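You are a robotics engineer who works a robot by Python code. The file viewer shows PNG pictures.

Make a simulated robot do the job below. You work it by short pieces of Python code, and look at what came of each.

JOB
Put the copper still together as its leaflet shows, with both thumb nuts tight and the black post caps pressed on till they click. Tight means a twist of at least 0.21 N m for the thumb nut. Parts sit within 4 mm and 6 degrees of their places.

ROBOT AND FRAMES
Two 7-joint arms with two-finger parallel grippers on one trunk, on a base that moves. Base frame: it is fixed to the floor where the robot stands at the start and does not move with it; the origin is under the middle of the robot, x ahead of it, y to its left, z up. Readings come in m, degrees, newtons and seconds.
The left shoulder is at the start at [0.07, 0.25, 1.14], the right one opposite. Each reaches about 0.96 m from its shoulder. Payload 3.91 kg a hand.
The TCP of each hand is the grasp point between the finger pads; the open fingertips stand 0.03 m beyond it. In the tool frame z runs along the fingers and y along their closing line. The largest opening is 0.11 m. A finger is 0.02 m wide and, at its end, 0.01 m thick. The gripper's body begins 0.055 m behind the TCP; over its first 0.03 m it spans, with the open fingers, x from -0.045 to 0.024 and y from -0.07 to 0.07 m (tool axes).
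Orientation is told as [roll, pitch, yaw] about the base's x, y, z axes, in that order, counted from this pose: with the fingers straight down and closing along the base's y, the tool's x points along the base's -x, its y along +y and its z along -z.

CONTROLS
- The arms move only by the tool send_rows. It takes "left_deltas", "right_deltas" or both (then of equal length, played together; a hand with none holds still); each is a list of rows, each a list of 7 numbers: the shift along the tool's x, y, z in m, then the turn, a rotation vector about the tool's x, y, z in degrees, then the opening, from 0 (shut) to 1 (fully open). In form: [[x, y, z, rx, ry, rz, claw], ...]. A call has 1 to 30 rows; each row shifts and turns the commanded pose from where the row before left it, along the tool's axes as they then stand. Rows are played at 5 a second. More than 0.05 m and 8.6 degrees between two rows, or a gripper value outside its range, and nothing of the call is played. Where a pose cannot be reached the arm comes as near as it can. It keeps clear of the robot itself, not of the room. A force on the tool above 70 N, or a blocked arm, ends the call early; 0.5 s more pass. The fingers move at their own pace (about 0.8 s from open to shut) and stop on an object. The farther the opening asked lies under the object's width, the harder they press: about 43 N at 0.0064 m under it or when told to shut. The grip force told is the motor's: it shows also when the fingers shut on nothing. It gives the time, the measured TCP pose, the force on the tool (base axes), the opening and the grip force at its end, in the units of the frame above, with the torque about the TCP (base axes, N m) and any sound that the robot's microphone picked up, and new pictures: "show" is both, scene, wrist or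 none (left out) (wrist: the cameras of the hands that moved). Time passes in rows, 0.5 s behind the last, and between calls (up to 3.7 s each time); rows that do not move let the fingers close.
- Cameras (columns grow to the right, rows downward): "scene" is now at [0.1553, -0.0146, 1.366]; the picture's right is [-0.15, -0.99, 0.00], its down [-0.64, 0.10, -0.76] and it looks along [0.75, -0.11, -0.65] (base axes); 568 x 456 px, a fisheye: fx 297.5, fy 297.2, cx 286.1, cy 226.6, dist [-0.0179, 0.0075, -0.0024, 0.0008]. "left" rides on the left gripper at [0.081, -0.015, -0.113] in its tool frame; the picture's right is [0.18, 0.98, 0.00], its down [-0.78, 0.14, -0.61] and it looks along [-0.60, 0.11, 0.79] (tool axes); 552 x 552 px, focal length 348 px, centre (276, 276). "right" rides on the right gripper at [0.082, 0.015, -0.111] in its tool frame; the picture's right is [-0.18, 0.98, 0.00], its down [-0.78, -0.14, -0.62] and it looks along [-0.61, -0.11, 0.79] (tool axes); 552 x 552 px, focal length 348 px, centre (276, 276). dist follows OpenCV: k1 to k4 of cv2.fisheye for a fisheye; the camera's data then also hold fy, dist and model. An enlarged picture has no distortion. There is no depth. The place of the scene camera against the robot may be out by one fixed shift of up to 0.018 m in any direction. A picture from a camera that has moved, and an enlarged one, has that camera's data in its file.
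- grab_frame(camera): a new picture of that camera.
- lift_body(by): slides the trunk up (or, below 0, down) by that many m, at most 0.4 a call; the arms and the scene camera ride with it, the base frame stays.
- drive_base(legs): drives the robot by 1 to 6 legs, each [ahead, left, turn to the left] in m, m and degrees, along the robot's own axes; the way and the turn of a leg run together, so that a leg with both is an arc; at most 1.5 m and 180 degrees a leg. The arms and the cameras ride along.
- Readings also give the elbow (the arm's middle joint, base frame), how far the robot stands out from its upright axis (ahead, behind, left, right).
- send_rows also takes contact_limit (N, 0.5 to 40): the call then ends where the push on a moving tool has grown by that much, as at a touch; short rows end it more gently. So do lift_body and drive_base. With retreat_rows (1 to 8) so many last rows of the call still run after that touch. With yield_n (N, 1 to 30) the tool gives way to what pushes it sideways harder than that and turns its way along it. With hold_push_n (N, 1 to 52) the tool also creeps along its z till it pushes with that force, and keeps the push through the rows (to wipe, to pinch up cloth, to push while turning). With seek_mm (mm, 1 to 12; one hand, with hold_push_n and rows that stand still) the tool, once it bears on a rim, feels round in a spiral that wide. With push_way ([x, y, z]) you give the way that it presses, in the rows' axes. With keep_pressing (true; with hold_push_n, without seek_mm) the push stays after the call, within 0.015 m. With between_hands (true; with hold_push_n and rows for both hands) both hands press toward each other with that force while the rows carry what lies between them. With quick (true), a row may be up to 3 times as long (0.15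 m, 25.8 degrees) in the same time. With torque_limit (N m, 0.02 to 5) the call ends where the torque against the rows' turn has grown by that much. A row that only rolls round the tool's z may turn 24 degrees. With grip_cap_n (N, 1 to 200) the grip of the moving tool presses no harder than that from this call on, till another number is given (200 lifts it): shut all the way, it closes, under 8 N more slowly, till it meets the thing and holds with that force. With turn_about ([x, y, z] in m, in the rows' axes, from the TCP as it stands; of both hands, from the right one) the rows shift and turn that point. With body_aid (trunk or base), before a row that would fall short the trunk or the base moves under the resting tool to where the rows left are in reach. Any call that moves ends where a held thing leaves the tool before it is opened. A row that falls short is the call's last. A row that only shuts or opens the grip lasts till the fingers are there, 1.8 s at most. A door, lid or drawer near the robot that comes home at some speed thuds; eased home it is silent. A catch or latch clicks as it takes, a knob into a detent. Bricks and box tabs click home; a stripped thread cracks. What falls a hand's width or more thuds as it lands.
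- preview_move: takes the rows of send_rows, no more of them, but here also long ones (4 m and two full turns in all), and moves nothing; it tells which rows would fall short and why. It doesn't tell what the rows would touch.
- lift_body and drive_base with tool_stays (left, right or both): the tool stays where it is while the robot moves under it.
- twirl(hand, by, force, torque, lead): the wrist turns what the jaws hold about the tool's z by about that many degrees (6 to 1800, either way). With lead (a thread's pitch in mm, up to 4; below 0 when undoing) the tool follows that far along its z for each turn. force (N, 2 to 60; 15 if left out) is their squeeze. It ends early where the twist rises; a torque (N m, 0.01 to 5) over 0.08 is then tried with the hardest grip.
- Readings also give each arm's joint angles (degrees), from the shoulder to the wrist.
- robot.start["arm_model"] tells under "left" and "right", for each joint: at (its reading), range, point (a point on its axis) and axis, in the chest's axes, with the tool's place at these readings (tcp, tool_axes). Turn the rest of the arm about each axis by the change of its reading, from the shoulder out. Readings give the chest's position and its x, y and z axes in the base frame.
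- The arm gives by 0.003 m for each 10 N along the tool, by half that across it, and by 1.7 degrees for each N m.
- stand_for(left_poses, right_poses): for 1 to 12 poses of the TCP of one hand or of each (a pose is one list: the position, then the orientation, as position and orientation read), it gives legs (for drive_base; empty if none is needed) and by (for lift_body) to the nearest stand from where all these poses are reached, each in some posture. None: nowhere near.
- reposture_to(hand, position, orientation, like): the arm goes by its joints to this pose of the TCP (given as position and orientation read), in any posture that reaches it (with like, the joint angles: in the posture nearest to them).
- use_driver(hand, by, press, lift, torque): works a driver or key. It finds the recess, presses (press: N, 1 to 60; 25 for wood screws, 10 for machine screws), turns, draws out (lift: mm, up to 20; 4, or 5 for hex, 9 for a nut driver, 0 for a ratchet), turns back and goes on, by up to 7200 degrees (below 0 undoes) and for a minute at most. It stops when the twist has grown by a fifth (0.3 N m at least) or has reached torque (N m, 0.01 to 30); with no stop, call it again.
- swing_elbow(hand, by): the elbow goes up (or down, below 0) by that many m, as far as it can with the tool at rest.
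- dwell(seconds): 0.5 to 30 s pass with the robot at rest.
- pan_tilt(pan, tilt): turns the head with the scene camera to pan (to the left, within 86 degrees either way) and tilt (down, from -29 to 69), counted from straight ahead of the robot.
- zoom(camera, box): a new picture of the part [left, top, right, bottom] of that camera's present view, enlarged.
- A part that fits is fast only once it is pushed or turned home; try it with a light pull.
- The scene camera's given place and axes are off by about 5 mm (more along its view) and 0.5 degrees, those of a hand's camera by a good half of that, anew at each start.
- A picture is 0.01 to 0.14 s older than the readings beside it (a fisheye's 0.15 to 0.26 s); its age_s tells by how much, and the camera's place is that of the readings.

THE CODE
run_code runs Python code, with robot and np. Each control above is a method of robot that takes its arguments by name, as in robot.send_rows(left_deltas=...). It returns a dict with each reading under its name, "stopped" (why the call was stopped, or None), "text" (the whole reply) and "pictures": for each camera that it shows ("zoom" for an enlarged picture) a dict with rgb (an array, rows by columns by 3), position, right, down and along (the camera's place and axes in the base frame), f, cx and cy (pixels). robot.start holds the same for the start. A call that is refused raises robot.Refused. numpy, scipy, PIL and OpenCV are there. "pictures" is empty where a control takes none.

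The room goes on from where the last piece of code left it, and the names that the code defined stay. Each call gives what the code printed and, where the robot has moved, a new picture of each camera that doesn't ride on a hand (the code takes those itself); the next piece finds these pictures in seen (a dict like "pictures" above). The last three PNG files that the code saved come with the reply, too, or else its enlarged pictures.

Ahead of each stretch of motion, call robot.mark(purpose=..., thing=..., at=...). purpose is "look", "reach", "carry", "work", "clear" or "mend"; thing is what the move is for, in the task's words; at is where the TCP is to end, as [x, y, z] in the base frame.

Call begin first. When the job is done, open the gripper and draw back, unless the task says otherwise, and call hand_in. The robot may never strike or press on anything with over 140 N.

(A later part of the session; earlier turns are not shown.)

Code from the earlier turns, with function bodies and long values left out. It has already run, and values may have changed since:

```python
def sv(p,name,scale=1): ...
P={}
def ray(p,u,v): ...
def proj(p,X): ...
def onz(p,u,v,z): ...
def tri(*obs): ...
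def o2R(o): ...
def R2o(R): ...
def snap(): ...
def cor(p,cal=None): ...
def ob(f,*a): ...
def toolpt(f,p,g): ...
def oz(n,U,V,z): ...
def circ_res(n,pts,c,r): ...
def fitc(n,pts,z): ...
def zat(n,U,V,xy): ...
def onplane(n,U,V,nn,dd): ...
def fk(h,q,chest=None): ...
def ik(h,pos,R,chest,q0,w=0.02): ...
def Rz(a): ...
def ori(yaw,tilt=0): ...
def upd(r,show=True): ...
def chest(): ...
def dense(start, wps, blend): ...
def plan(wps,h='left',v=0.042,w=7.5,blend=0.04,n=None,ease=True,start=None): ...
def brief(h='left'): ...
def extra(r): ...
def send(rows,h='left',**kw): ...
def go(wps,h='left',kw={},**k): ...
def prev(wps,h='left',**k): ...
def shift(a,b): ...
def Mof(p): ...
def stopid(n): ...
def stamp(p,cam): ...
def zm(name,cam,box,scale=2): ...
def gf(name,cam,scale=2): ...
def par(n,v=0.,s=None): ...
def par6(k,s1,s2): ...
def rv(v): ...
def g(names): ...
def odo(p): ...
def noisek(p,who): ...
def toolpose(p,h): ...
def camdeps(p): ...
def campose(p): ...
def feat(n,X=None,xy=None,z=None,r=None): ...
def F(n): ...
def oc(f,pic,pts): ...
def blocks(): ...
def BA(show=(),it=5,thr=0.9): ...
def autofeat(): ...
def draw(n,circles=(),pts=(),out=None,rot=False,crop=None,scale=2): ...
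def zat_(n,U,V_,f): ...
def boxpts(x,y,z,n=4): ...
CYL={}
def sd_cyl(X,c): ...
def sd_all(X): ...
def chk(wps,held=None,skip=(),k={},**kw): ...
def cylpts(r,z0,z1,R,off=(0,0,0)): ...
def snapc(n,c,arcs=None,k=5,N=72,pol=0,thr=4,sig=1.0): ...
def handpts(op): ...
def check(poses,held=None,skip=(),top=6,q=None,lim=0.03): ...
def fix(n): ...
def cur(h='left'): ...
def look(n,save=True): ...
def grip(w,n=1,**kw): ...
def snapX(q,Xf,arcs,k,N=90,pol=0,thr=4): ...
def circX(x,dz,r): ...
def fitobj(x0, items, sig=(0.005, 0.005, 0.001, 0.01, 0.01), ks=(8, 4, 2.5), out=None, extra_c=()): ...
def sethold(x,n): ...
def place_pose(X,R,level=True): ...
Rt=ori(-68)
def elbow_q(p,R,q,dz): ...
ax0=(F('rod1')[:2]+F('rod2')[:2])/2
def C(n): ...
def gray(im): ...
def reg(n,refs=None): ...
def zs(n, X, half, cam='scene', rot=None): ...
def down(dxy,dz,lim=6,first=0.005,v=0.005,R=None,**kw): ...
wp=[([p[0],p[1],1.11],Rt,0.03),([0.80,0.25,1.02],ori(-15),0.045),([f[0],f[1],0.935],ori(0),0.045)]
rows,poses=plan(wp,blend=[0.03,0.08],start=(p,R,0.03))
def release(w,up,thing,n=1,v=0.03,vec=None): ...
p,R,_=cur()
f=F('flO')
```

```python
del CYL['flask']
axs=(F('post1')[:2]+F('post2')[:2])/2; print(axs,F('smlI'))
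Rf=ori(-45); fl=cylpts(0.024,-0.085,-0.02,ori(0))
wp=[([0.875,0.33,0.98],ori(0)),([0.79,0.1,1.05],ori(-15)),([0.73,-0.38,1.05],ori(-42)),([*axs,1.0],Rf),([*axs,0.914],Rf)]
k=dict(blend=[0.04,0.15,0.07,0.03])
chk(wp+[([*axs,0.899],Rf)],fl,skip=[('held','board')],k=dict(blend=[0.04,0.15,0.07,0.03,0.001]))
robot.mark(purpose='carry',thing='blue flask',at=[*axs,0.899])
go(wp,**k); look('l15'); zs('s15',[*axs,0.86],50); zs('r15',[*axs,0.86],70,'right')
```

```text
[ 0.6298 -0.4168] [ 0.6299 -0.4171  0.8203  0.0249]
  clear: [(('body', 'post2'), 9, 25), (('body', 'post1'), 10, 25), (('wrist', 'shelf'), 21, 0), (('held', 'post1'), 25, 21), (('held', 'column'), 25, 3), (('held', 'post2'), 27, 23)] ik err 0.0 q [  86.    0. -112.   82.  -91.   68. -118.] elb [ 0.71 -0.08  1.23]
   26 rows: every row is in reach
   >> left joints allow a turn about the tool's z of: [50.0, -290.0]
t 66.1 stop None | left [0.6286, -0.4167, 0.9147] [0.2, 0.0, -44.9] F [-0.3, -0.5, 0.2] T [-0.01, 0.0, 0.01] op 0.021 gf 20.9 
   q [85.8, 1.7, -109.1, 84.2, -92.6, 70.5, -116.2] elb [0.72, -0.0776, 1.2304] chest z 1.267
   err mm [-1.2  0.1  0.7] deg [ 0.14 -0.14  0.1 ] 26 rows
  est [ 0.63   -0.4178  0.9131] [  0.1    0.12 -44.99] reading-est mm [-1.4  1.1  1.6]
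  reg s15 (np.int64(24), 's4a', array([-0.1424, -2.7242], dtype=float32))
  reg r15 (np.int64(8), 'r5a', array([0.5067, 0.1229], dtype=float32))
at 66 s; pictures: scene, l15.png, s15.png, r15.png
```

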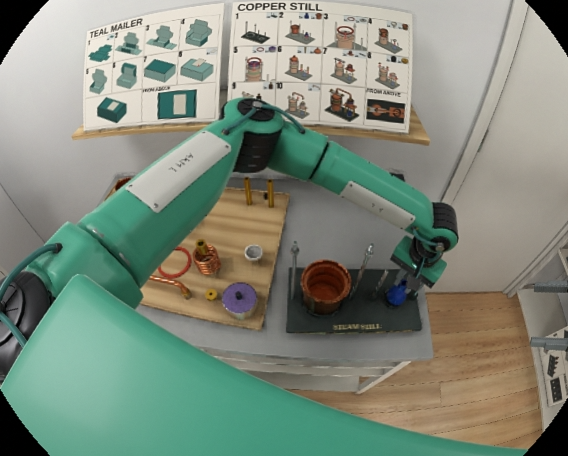

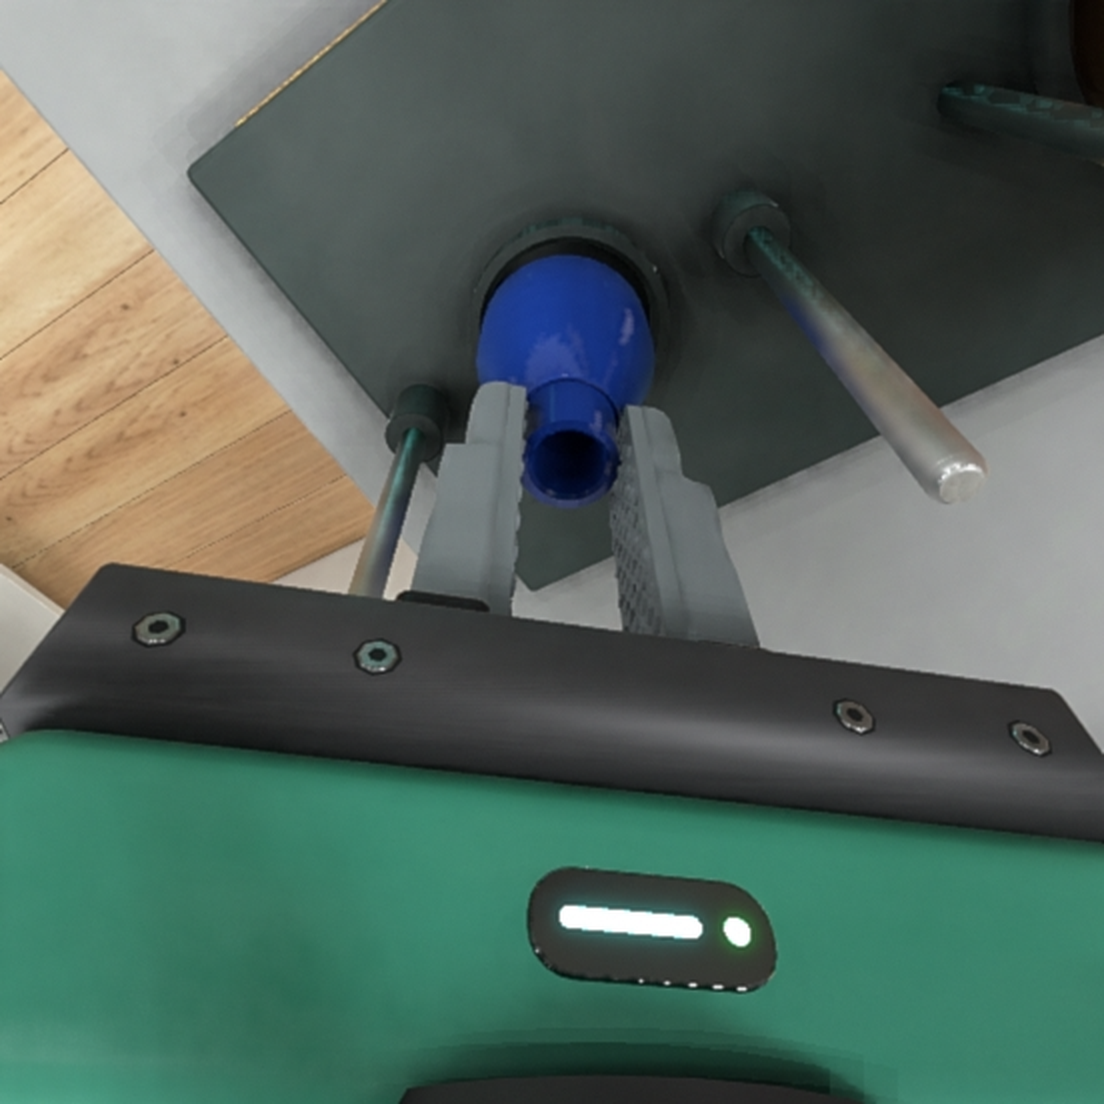

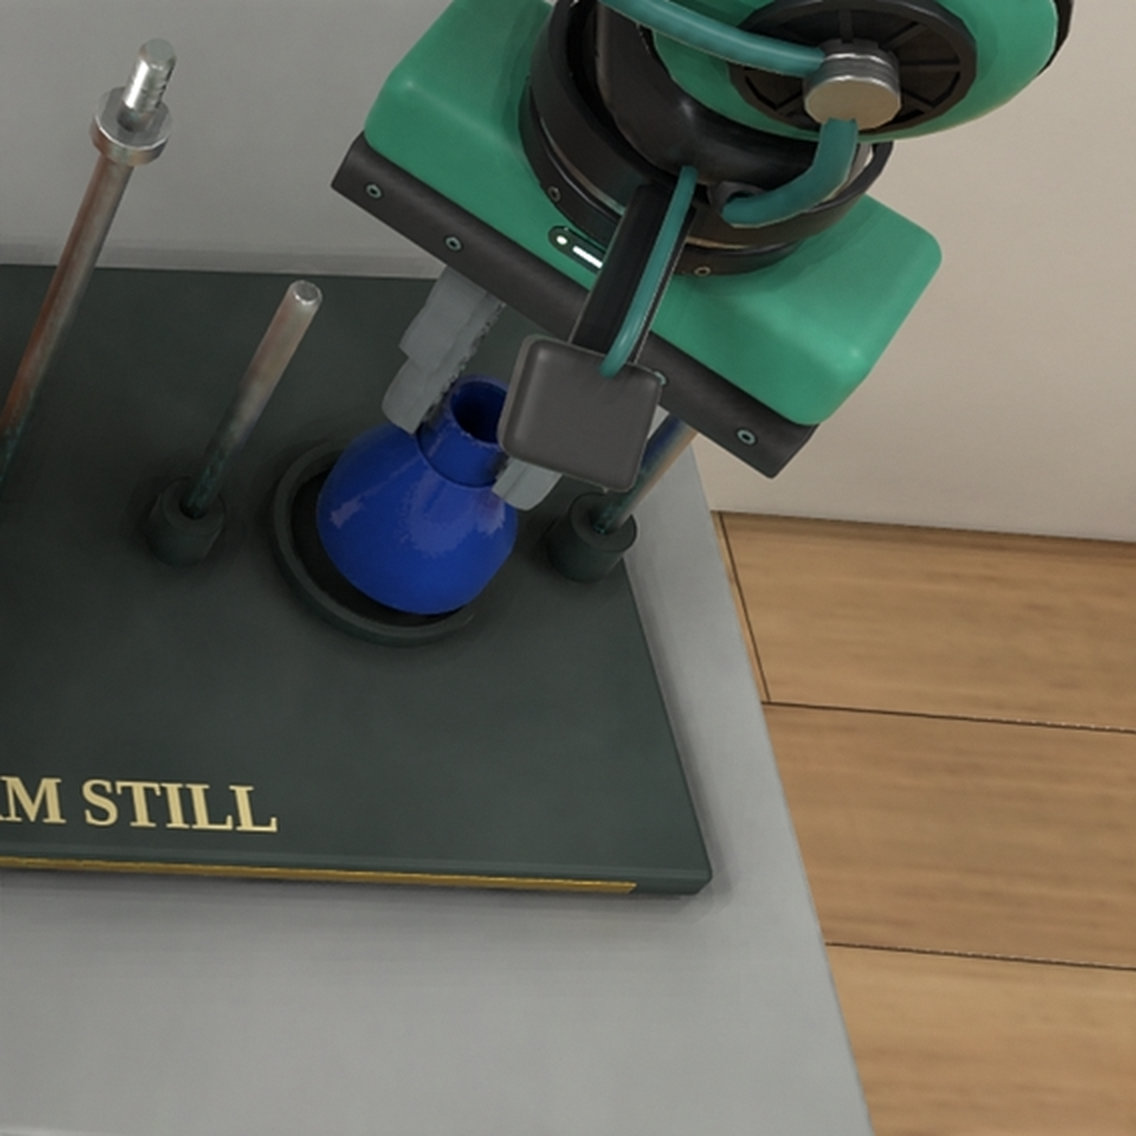

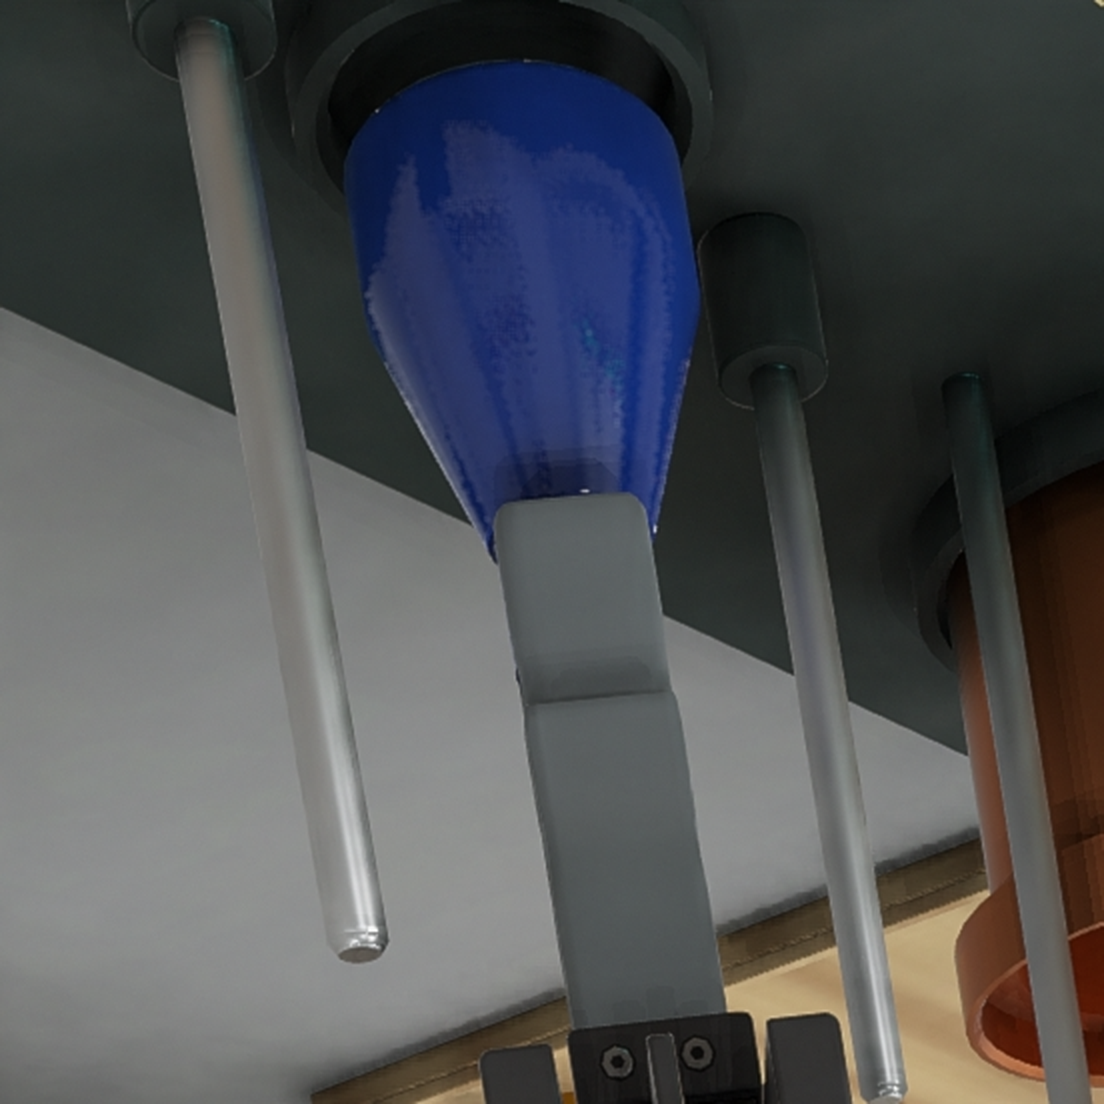

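```python
P['s15'].pop('reg'); P['r15'].pop('reg')
ob('post1','l15',957,486,'s15',306,292,'r15',885,1101); ob('post2','r15',360,954); ob('rod2','s15',158,51); ob('rod2b','l15',952,101,'r15',965,385)
ob(('left','scr',3),'s15',374,190); ob(('left','scr',2),'s15',453,242); ob(('left','scr',0),'s15',746,437)
oc('smlI','l15',[(570,237),(650,300),(488,290),(525,248),(620,257)]); oc('smlI','r15',[(329,110),(692,110),(370,35),(640,35)]); oc('smlI','s15',[(293,510),(340,598),(410,627)])
BA(['smlI','post1','post2'],thr=3.5); fix('l15')
t,R=toolpose(P['l15'],'left')
x=fitobj(t+[0,0,-0.017],[('l15',0,0.0111,[(524,460),(617,462),(570,506),(570,419)],'pts'),('l15',-0.0675,0.0235,[(130,140),(60,210)]),('s15',-0.0675,0.0235,[(120,230)]),('r15',-0.0675,0.0235,[(170,290)])],sig=(.003,.003,.002,.01,.01),ks=(6,3),extra_c=['smlI'])
foot=circX(x,-0.0675,0)(np.zeros(1),1)[0]; print(foot,F('smlI'))
```

```text
cost 410.5 n 741 N 299
post1     [ 0.6336 -0.3605  0.9487] [0.4 0.5 0.9]
post2     [ 0.6268 -0.4726  0.9486] [0.5 0.6 0.9]
smlI      [ 0.6296 -0.4169  0.8198  0.0254] [0.4 0.5 0.9 0.1]
  est [ 0.6289 -0.4188  0.9151] [  0.23   0.11 -44.94] reading-est mm [-0.3  2.1 -0.4]
  fit [ 0.6297 -0.4188  0.8956] tilt [0.39 1.53] sd [0.7 0.6 0.3] [0.6 0.6] n [4, 36, 28, 28] rms 0.55
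[ 0.6279 -0.4183  0.8281] [ 0.6296 -0.4169  0.8198  0.0254]
at 66 s; pictures: l15.png, s15.png, r15.png
```

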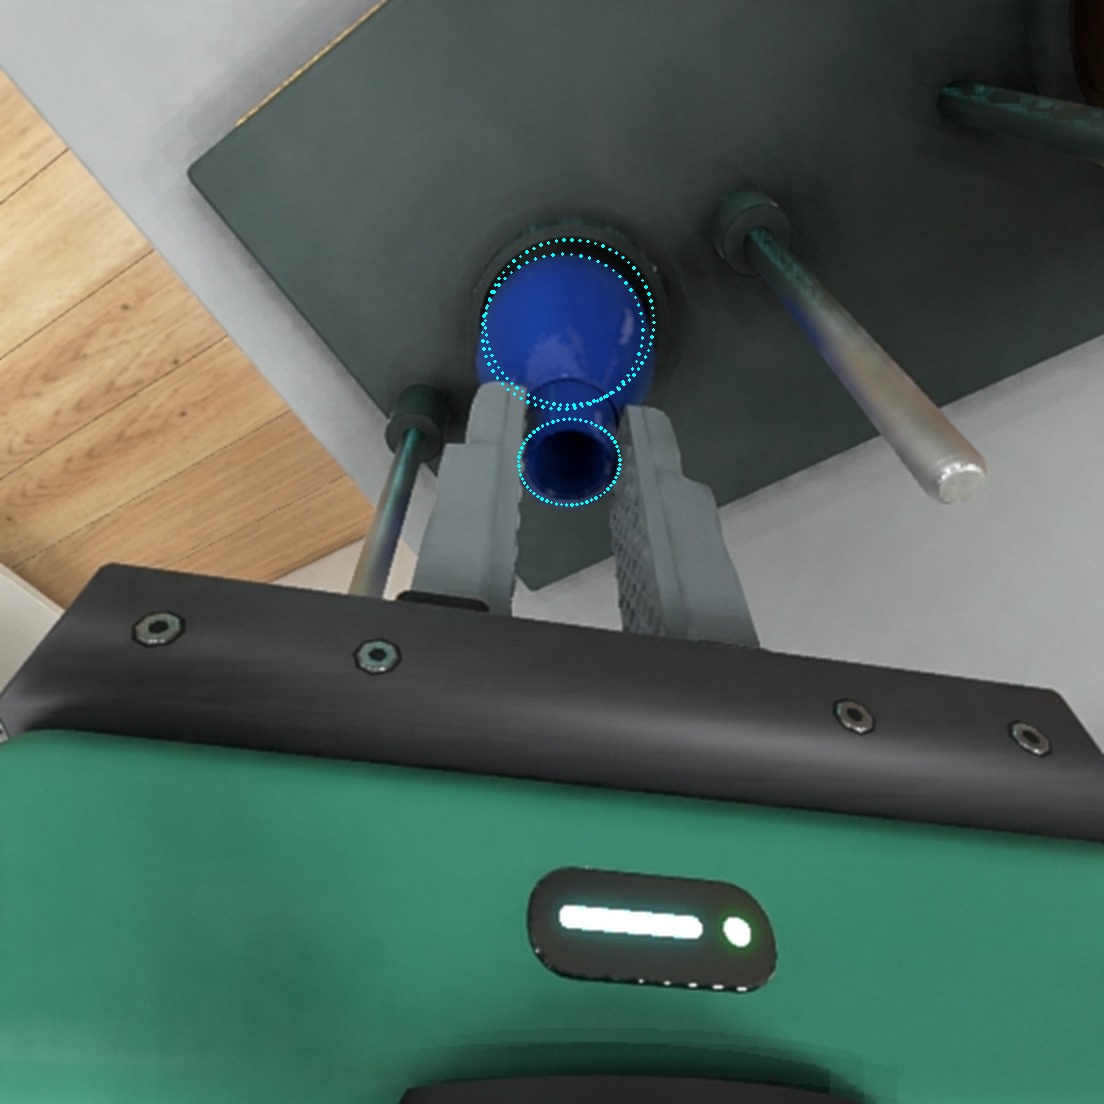

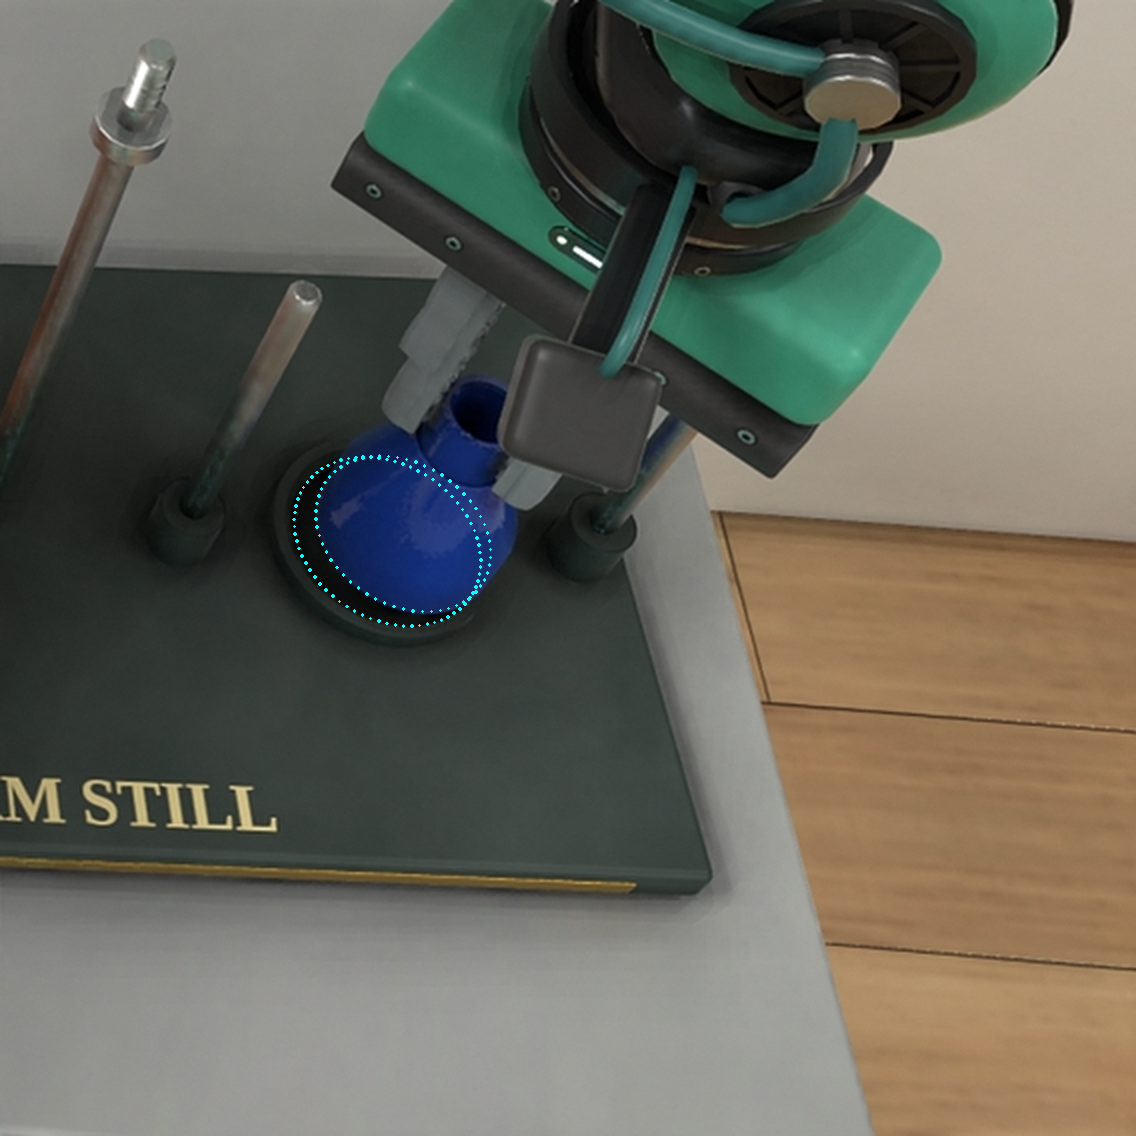

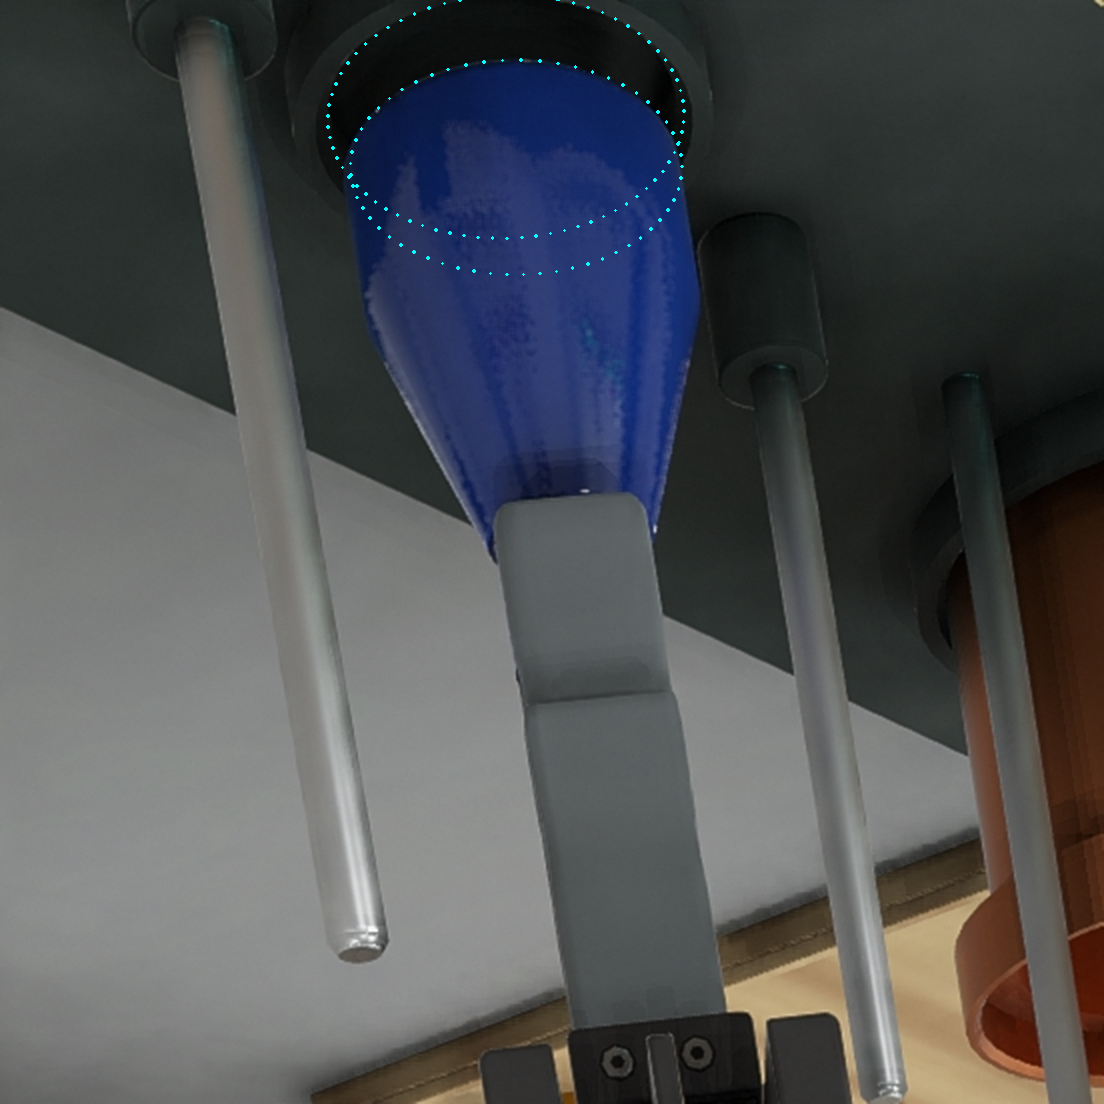

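```python
down([0.0014,0.0014],0.020,lim=5); look('l16',False); zs('r16',[*axs,0.86],70,'right')
```

```text
>> left joints allow a turn about the tool's z of: [50.0, -290.0]
   >> stopped in row 5 (left hand): the force on the tool changed by as much as was asked; the commanded pose now lies on the row's line, as far along as the tool got
t 67.7 stop stopped in row 5 (left hand): the force on the tool changed by as much as was asked; the commanded pose now lies on the row's line, as far along as the tool got | left [0.6299, -0.4148, 0.9024] [0.1, -0.1, -44.9] F [0.0, 0.1, -1.2] T [-0.09, -0.02, 0.0] op 0.021 gf 20.7 
   q [84.8, 1.8, -109.8, 83.8, -93.5, 69.6, -116.4] elb [0.7188, -0.0777, 1.2283] chest z 1.267
   err mm [-0.4  2.6  7.3] deg [-0.25 -0.06  0.04] 5 rows
  est [ 0.6297 -0.4155  0.9001] [  0.11   0.07 -45.  ] reading-est mm [0.2 0.7 2.3]
  reg r16 (np.int64(6), 'r5a', array([0.5487, 0.3987], dtype=float32))
at 68 s; pictures: scene, r16.png
```

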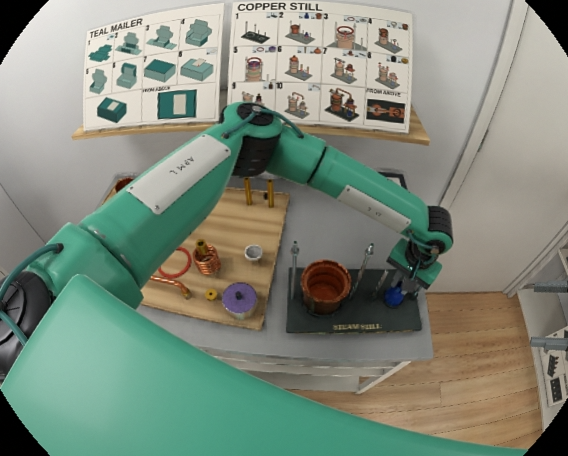

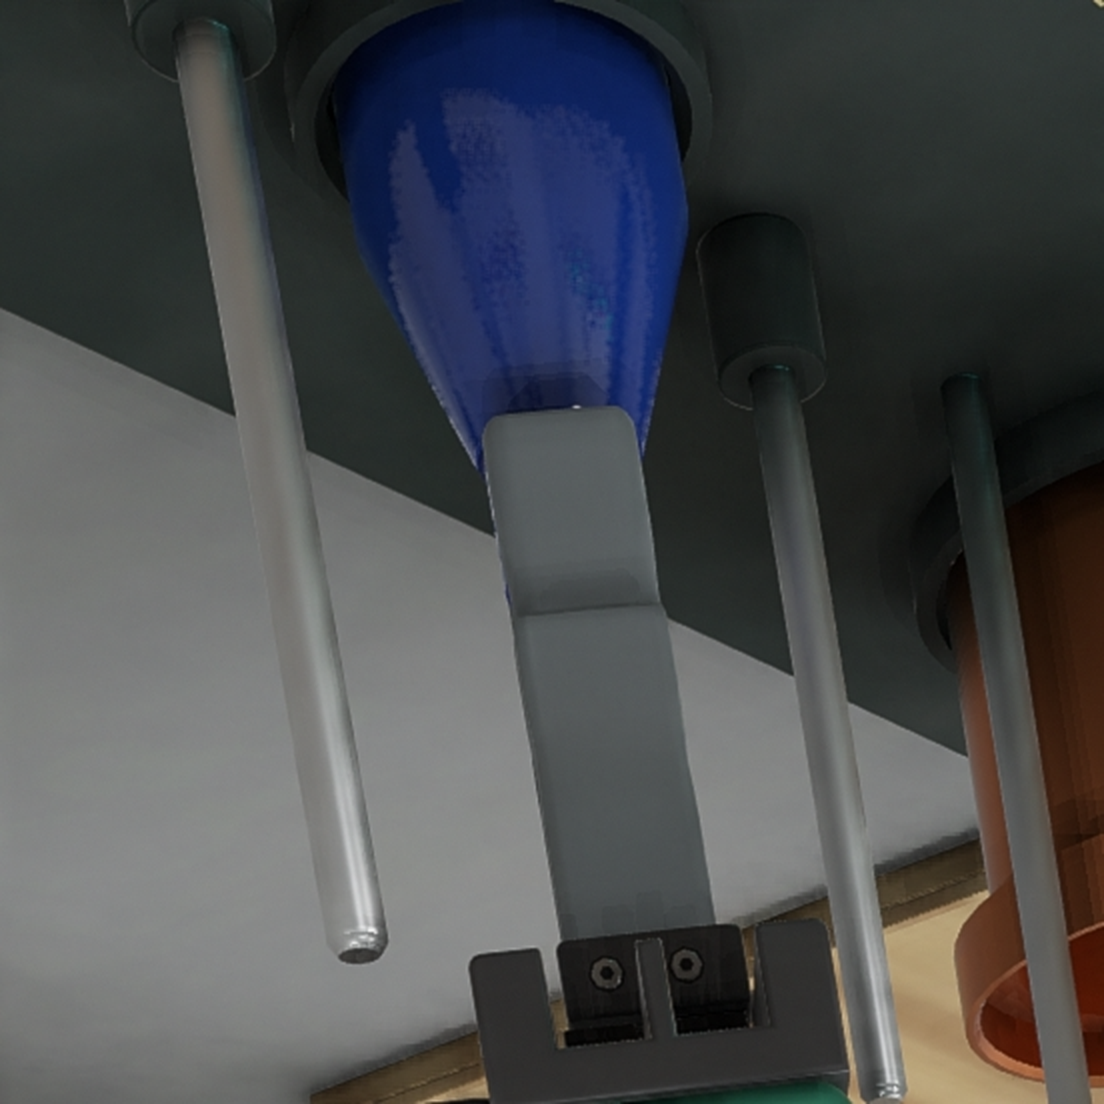

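```python
release(0.04,0.085,'blue flask'); look('l17'); CYL['flask']=(*axs,0.024,0.814,0.883)
p,R,_=cur(); s=F('sknob'); print(s)
Rs=ori(22)
wp=[([p[0]+0.01,p[1]+0.005,1.11],Rf,0.04),([0.70,0.1,1.08],ori(-10),0.035),([s[0],s[1],0.96],Rs,0.035),([s[0],s[1],0.875],Rs,0.035)]
k=dict(blend=[0.04,0.15,0.05]); chk(wp,k=k)
robot.mark(purpose='reach',thing='sieve plate',at=[s[0],s[1],0.8445])
go(wp,**k); look('l18'); draw('l18',[],['sknob','nutL'])
```

```text
>> left joints allow a turn about the tool's z of: [50.0, -290.0]
t 69.5 stop None | left [0.6305, -0.4126, 0.9884] [0.1, 0.0, -44.9] F [-0.6, 0.1, 0.3] T [0.04, 0.0, -0.03] op 0.0401 gf 0.0 
   q [91.5, 3.7, -104.6, 88.4, -88.2, 75.5, -115.8] elb [0.725, -0.0697, 1.2729] chest z 1.267
  est [ 0.6303 -0.4158  0.9881] [ -0.01   0.14 -44.97] reading-est mm [0.2 3.2 0.3]
[0.7265 0.4382 0.8274]
  clear: [(('finger', 'rod1'), 18, 9), (('finger', 'rod2'), 26, 5)] ik err 0.0 q [ 103.  112. -128.   97.  -98.   65. -146.] elb [0.4  0.49 1.23]
   27 rows: every row is in reach
   >> left joints allow a turn about the tool's z of: [20.0, -340.0]
t 76.0 stop None | left [0.7269, 0.4379, 0.8753] [0.1, -0.3, 22.0] F [-0.1, 0.1, -0.7] T [-0.01, 0.03, -0.03] op 0.0357 gf 0.0 
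   q [104.6, 113.7, -128.3, 97.5, -100.1, 66.1, -145.2] elb [0.392, 0.4939, 1.2166] chest z 1.2655
   err mm [ 0.4 -0.3  0.3] deg [ 0.21 -0.24  0.  ] 27 rows
  est [0.7273 0.4385 0.8741] [ 0.13 -0.3  21.83] reading-est mm [-0.4 -0.6  1.2]
at 76 s; pictures: scene, l17.png, l18.png
```

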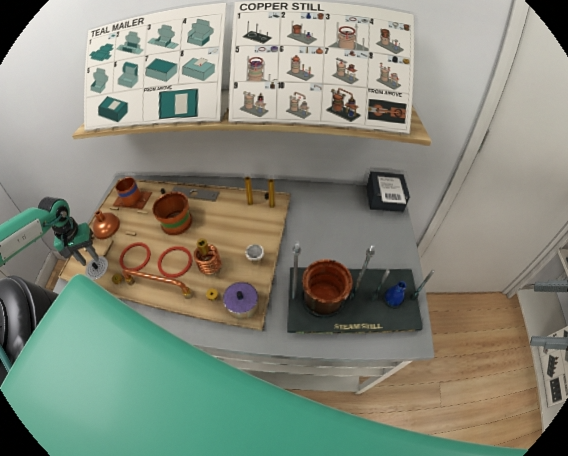

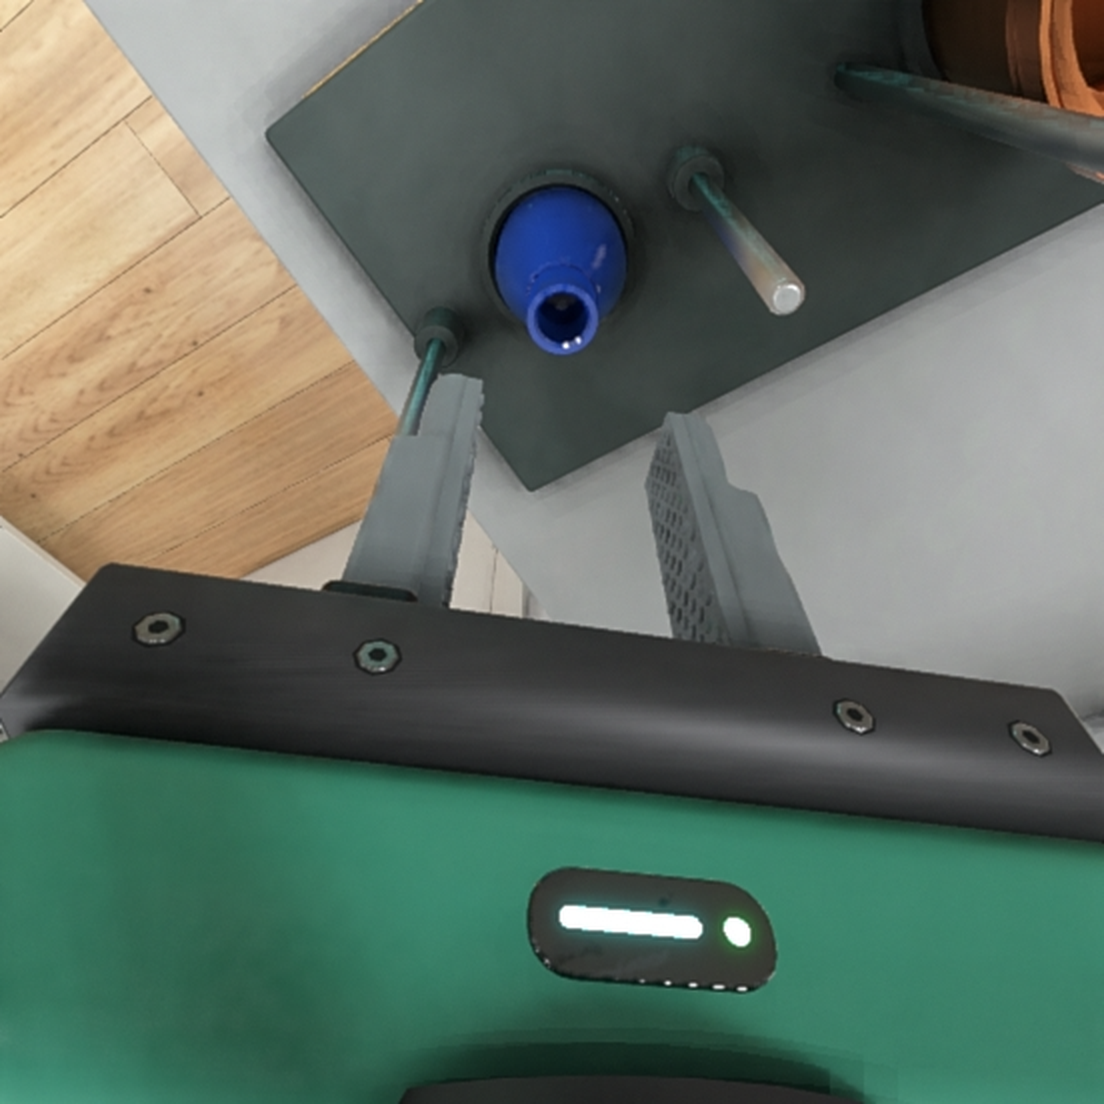

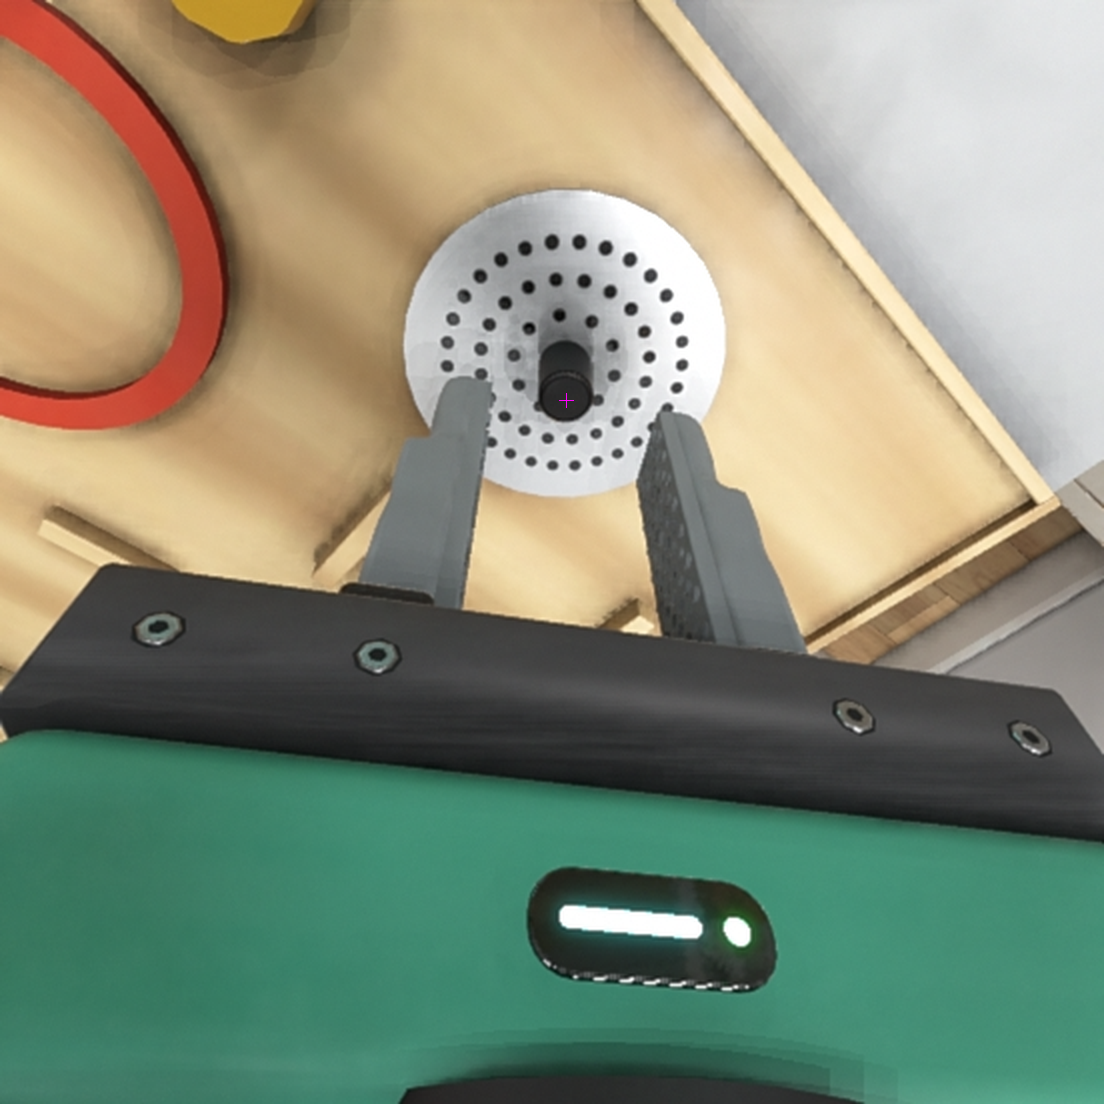

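```python
ob('sknob','l18',566,398); ob('post1','l17',787,298); ob('flask2','l17',562,319)
feat('sieve',[*s[:2],0.811,0.0424],xy='sknob'); oc('sieve','l18',snapc('l18','sieve',[(100,300),(0,45)],k=4)); oc('sieve','s2c',snapc('s2c','sieve',[(-100,90)],k=4,N=36)); oc('sieve','sA',snapc('sA','sieve',[(-100,90)],k=4,N=36))
feat('gLO',[0.769,0.306,0.812,0.0515],xy='gL',z='gz',r='gO.r'); feat('gLI',[0.769,0.306,0.812,0.042],xy='gL',z='gz',r='gI.r'); feat('gRO',[0.755,0.171,0.812,0.0515],xy='gR',z='gz',r='gO.r'); feat('gRI',[0.755,0.171,0.812,0.042],xy='gR',z='gz',r='gI.r')
oc('gLO','l18',[(222,290),(90,430),(180,160),(180,385)]); oc('gLI','l18',[(183,290),(60,391),(130,150)]); oc('gLO','l14',[(530,67),(420,35),(640,33)])
for n in('s4d','s2c'):
    oc('gLO',n,snapc(n,'gLO',[(-50,100)],k=4,N=24)); oc('gLI',n,snapc(n,'gLI',[(110,150),(230,270)],k=3,N=24))
oc('gRO','s4d',snapc('s4d','gRO',[(-50,100)],k=4,N=24)); oc('gRO','sD',snapc('sD','gRO',[(-50,100)],k=4,N=24)); oc('gRO','l5',[(950,46),(880,28),(1030,22)])
BA(['sknob','sieve','gLO','gLI','gRO','boilBot'],thr=3.5); fix('l18'); s=F('sknob')
go([([s[0],s[1],0.862],Rs),([s[0],s[1],0.8445],Rs)],v=0.012,blend=0.003)
send([[0,0,0,0,0,0,0]],grip_cap_n=25); look('l19')
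```

```text
cost 443.1 n 895 N 326
sknob     [0.7262 0.4378 0.8277] [0.7 0.6 1.2]
boilBot   [0.8432 0.0308 0.8087 0.0463] [0.6 0.4 1.  0.2]
sieve     [0.7262 0.4378 0.8088 0.0425] [0.7 0.6 1.2 0.2]
gLO       [0.7683 0.3058 0.8125 0.0519] [0.7 0.5 1.  0.2]
gLI       [0.7683 0.3058 0.8125 0.0422] [0.7 0.5 1.  0.2]
gRO       [0.7549 0.1702 0.8125 0.0519] [0.7 0.5 1.  0.2]
  est [0.7276 0.4389 0.8734] [ 0.13 -0.3  21.84] reading-est mm [-0.7 -1.   1.9]
   >> left joints allow a turn about the tool's z of: [20.0, -320.0]
t 77.5 stop None | left [0.7258, 0.437, 0.8463] [-0.2, 0.3, 21.9] F [-0.6, -0.4, 0.6] T [0.01, -0.02, 0.0] op 0.0357 gf 0.0 
   q [96.2, 108.7, -129.3, 95.0, -95.3, 56.9, -144.7] elb [0.4211, 0.4898, 1.2422] chest z 1.2659
   err mm [-0.4 -0.8  1.8] deg [-0.3  0.2 -0.1] 5 rows
   >> left joints allow a turn about the tool's z of: [20.0, -320.0]
t 78.8 stop None | left [0.7263, 0.4368, 0.8465] [-0.1, 0.4, 21.9] F [0.0, 0.3, -0.2] T [-0.03, -0.03, -0.03] op 0.0127 gf 25.4 
   q [96.1, 108.5, -129.2, 94.9, -95.3, 57.1, -144.6] elb [0.4218, 0.4933, 1.2402] chest z 1.266
  est [0.7271 0.4374 0.8447] [-0.12  0.4  21.86] reading-est mm [-0.8 -0.6  1.8]
at 79 s; pictures: scene, l19.png
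```

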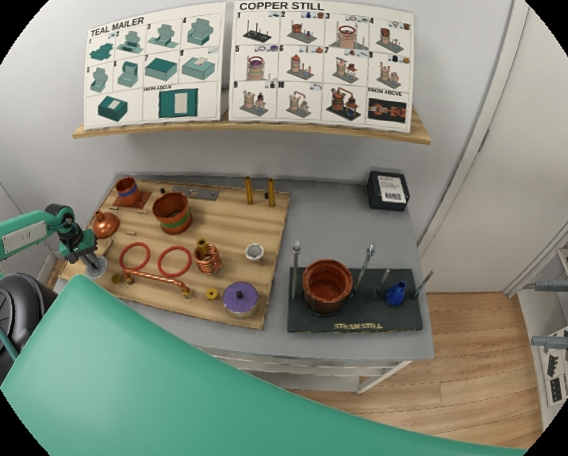

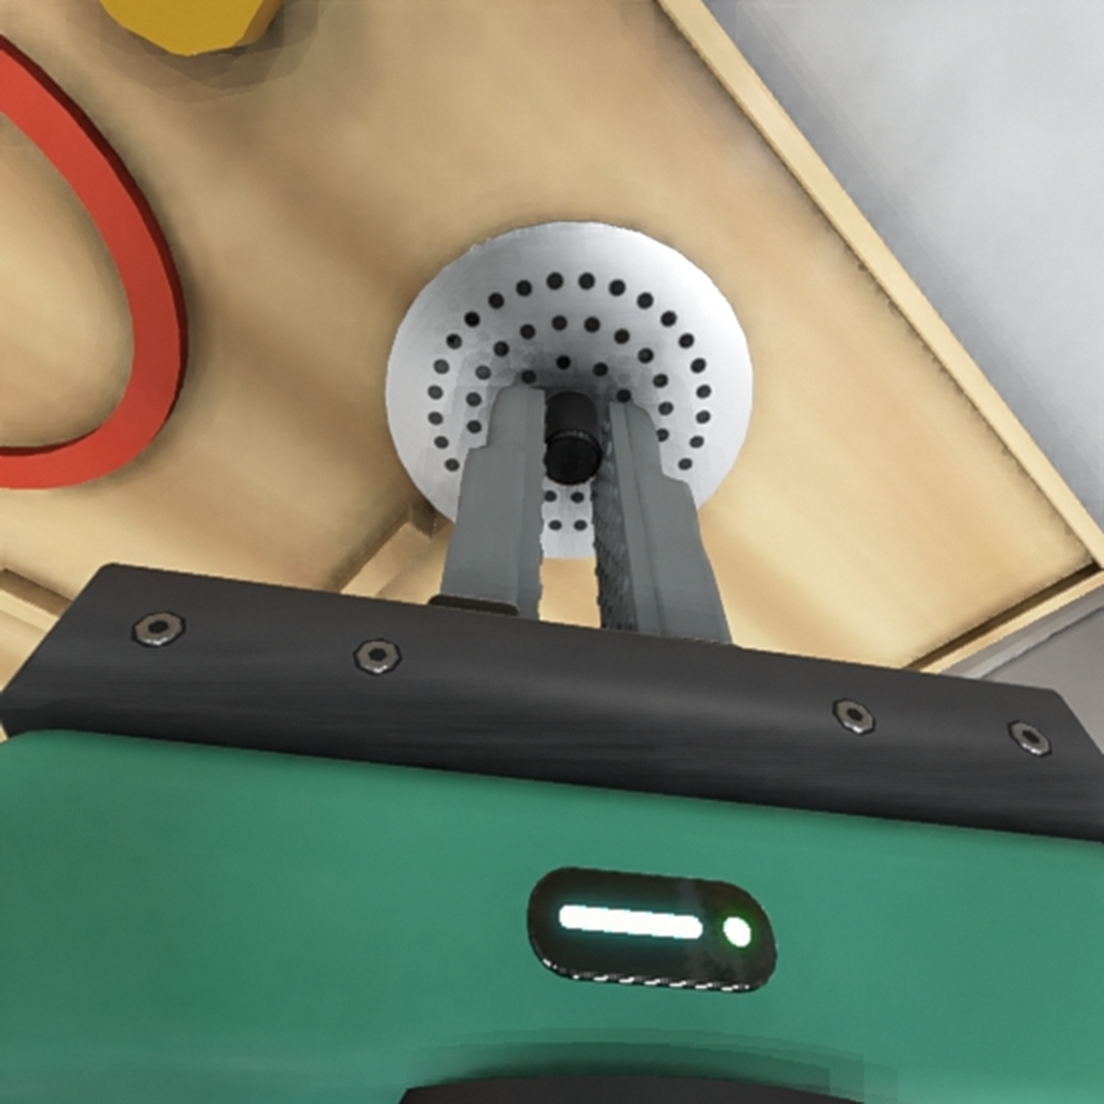

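```python
b3=F('b3O'); sv_=cylpts(0.0425,-0.036,-0.034,Rs)
wp=[([s[0],s[1]-0.01,0.97],Rs),([0.70,0.05,1.11],ori(-30)),([b3[0],b3[1],1.125],Rt),([b3[0],b3[1],0.941],Rt)]
k=dict(blend=[0.05,0.12,0.045]); chk(wp+[([b3[0],b3[1],0.9],Rt)],sv_,skip=[('held','board'),('held','boiler'),('finger','boiler')],k=dict(blend=[0.05,0.12,0.045,0.001]))
robot.mark(purpose='carry',thing='sieve plate',at=[b3[0],b3[1],0.9005])
go(wp,**k); look('l20'); zm('l20a','left',[160,70,410,320]); zs('s20',[b3[0],b3[1],0.92],50)
```

```text
clear: [(('body', 'rod2c'), 13, 23), (('body', 'rod2'), 18, 22), (('cam', 'rod1c'), 20, 25), (('held', 'rod2c'), 20, 20), (('ring', 'rod2c'), 23, 24), (('held', 'rod1c'), 24, 20)] ik err 0.0 q [  81.   28. -108.  111. -106.   73. -136.] elb [0.75 0.1  1.21]
   26 rows: every row is in reach
   >> left joints allow a turn about the tool's z of: [30.0, -320.0]
t 84.9 stop None | left [0.6432, -0.232, 0.9412] [0.2, 0.0, -67.9] F [1.0, 1.0, -0.5] T [-0.03, 0.01, 0.0] op 0.0127 gf 25.6 
   q [85.3, 29.1, -105.7, 114.6, -101.8, 75.4, -135.5] elb [0.7623, 0.109, 1.2266] chest z 1.2644
   err mm [1.4 0.1 0.2] deg [ 0.08 -0.19  0.1 ] 25 rows
  est [ 0.6449 -0.2329  0.9404] [  0.07   0.04 -68.14] reading-est mm [-1.7  0.9  0.8]
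  reg s20 (np.int64(44), 's9', array([ 2.6532, -6.778 ], dtype=float32))
at 85 s; pictures: scene, l20.png, l20a.png, s20.png
```

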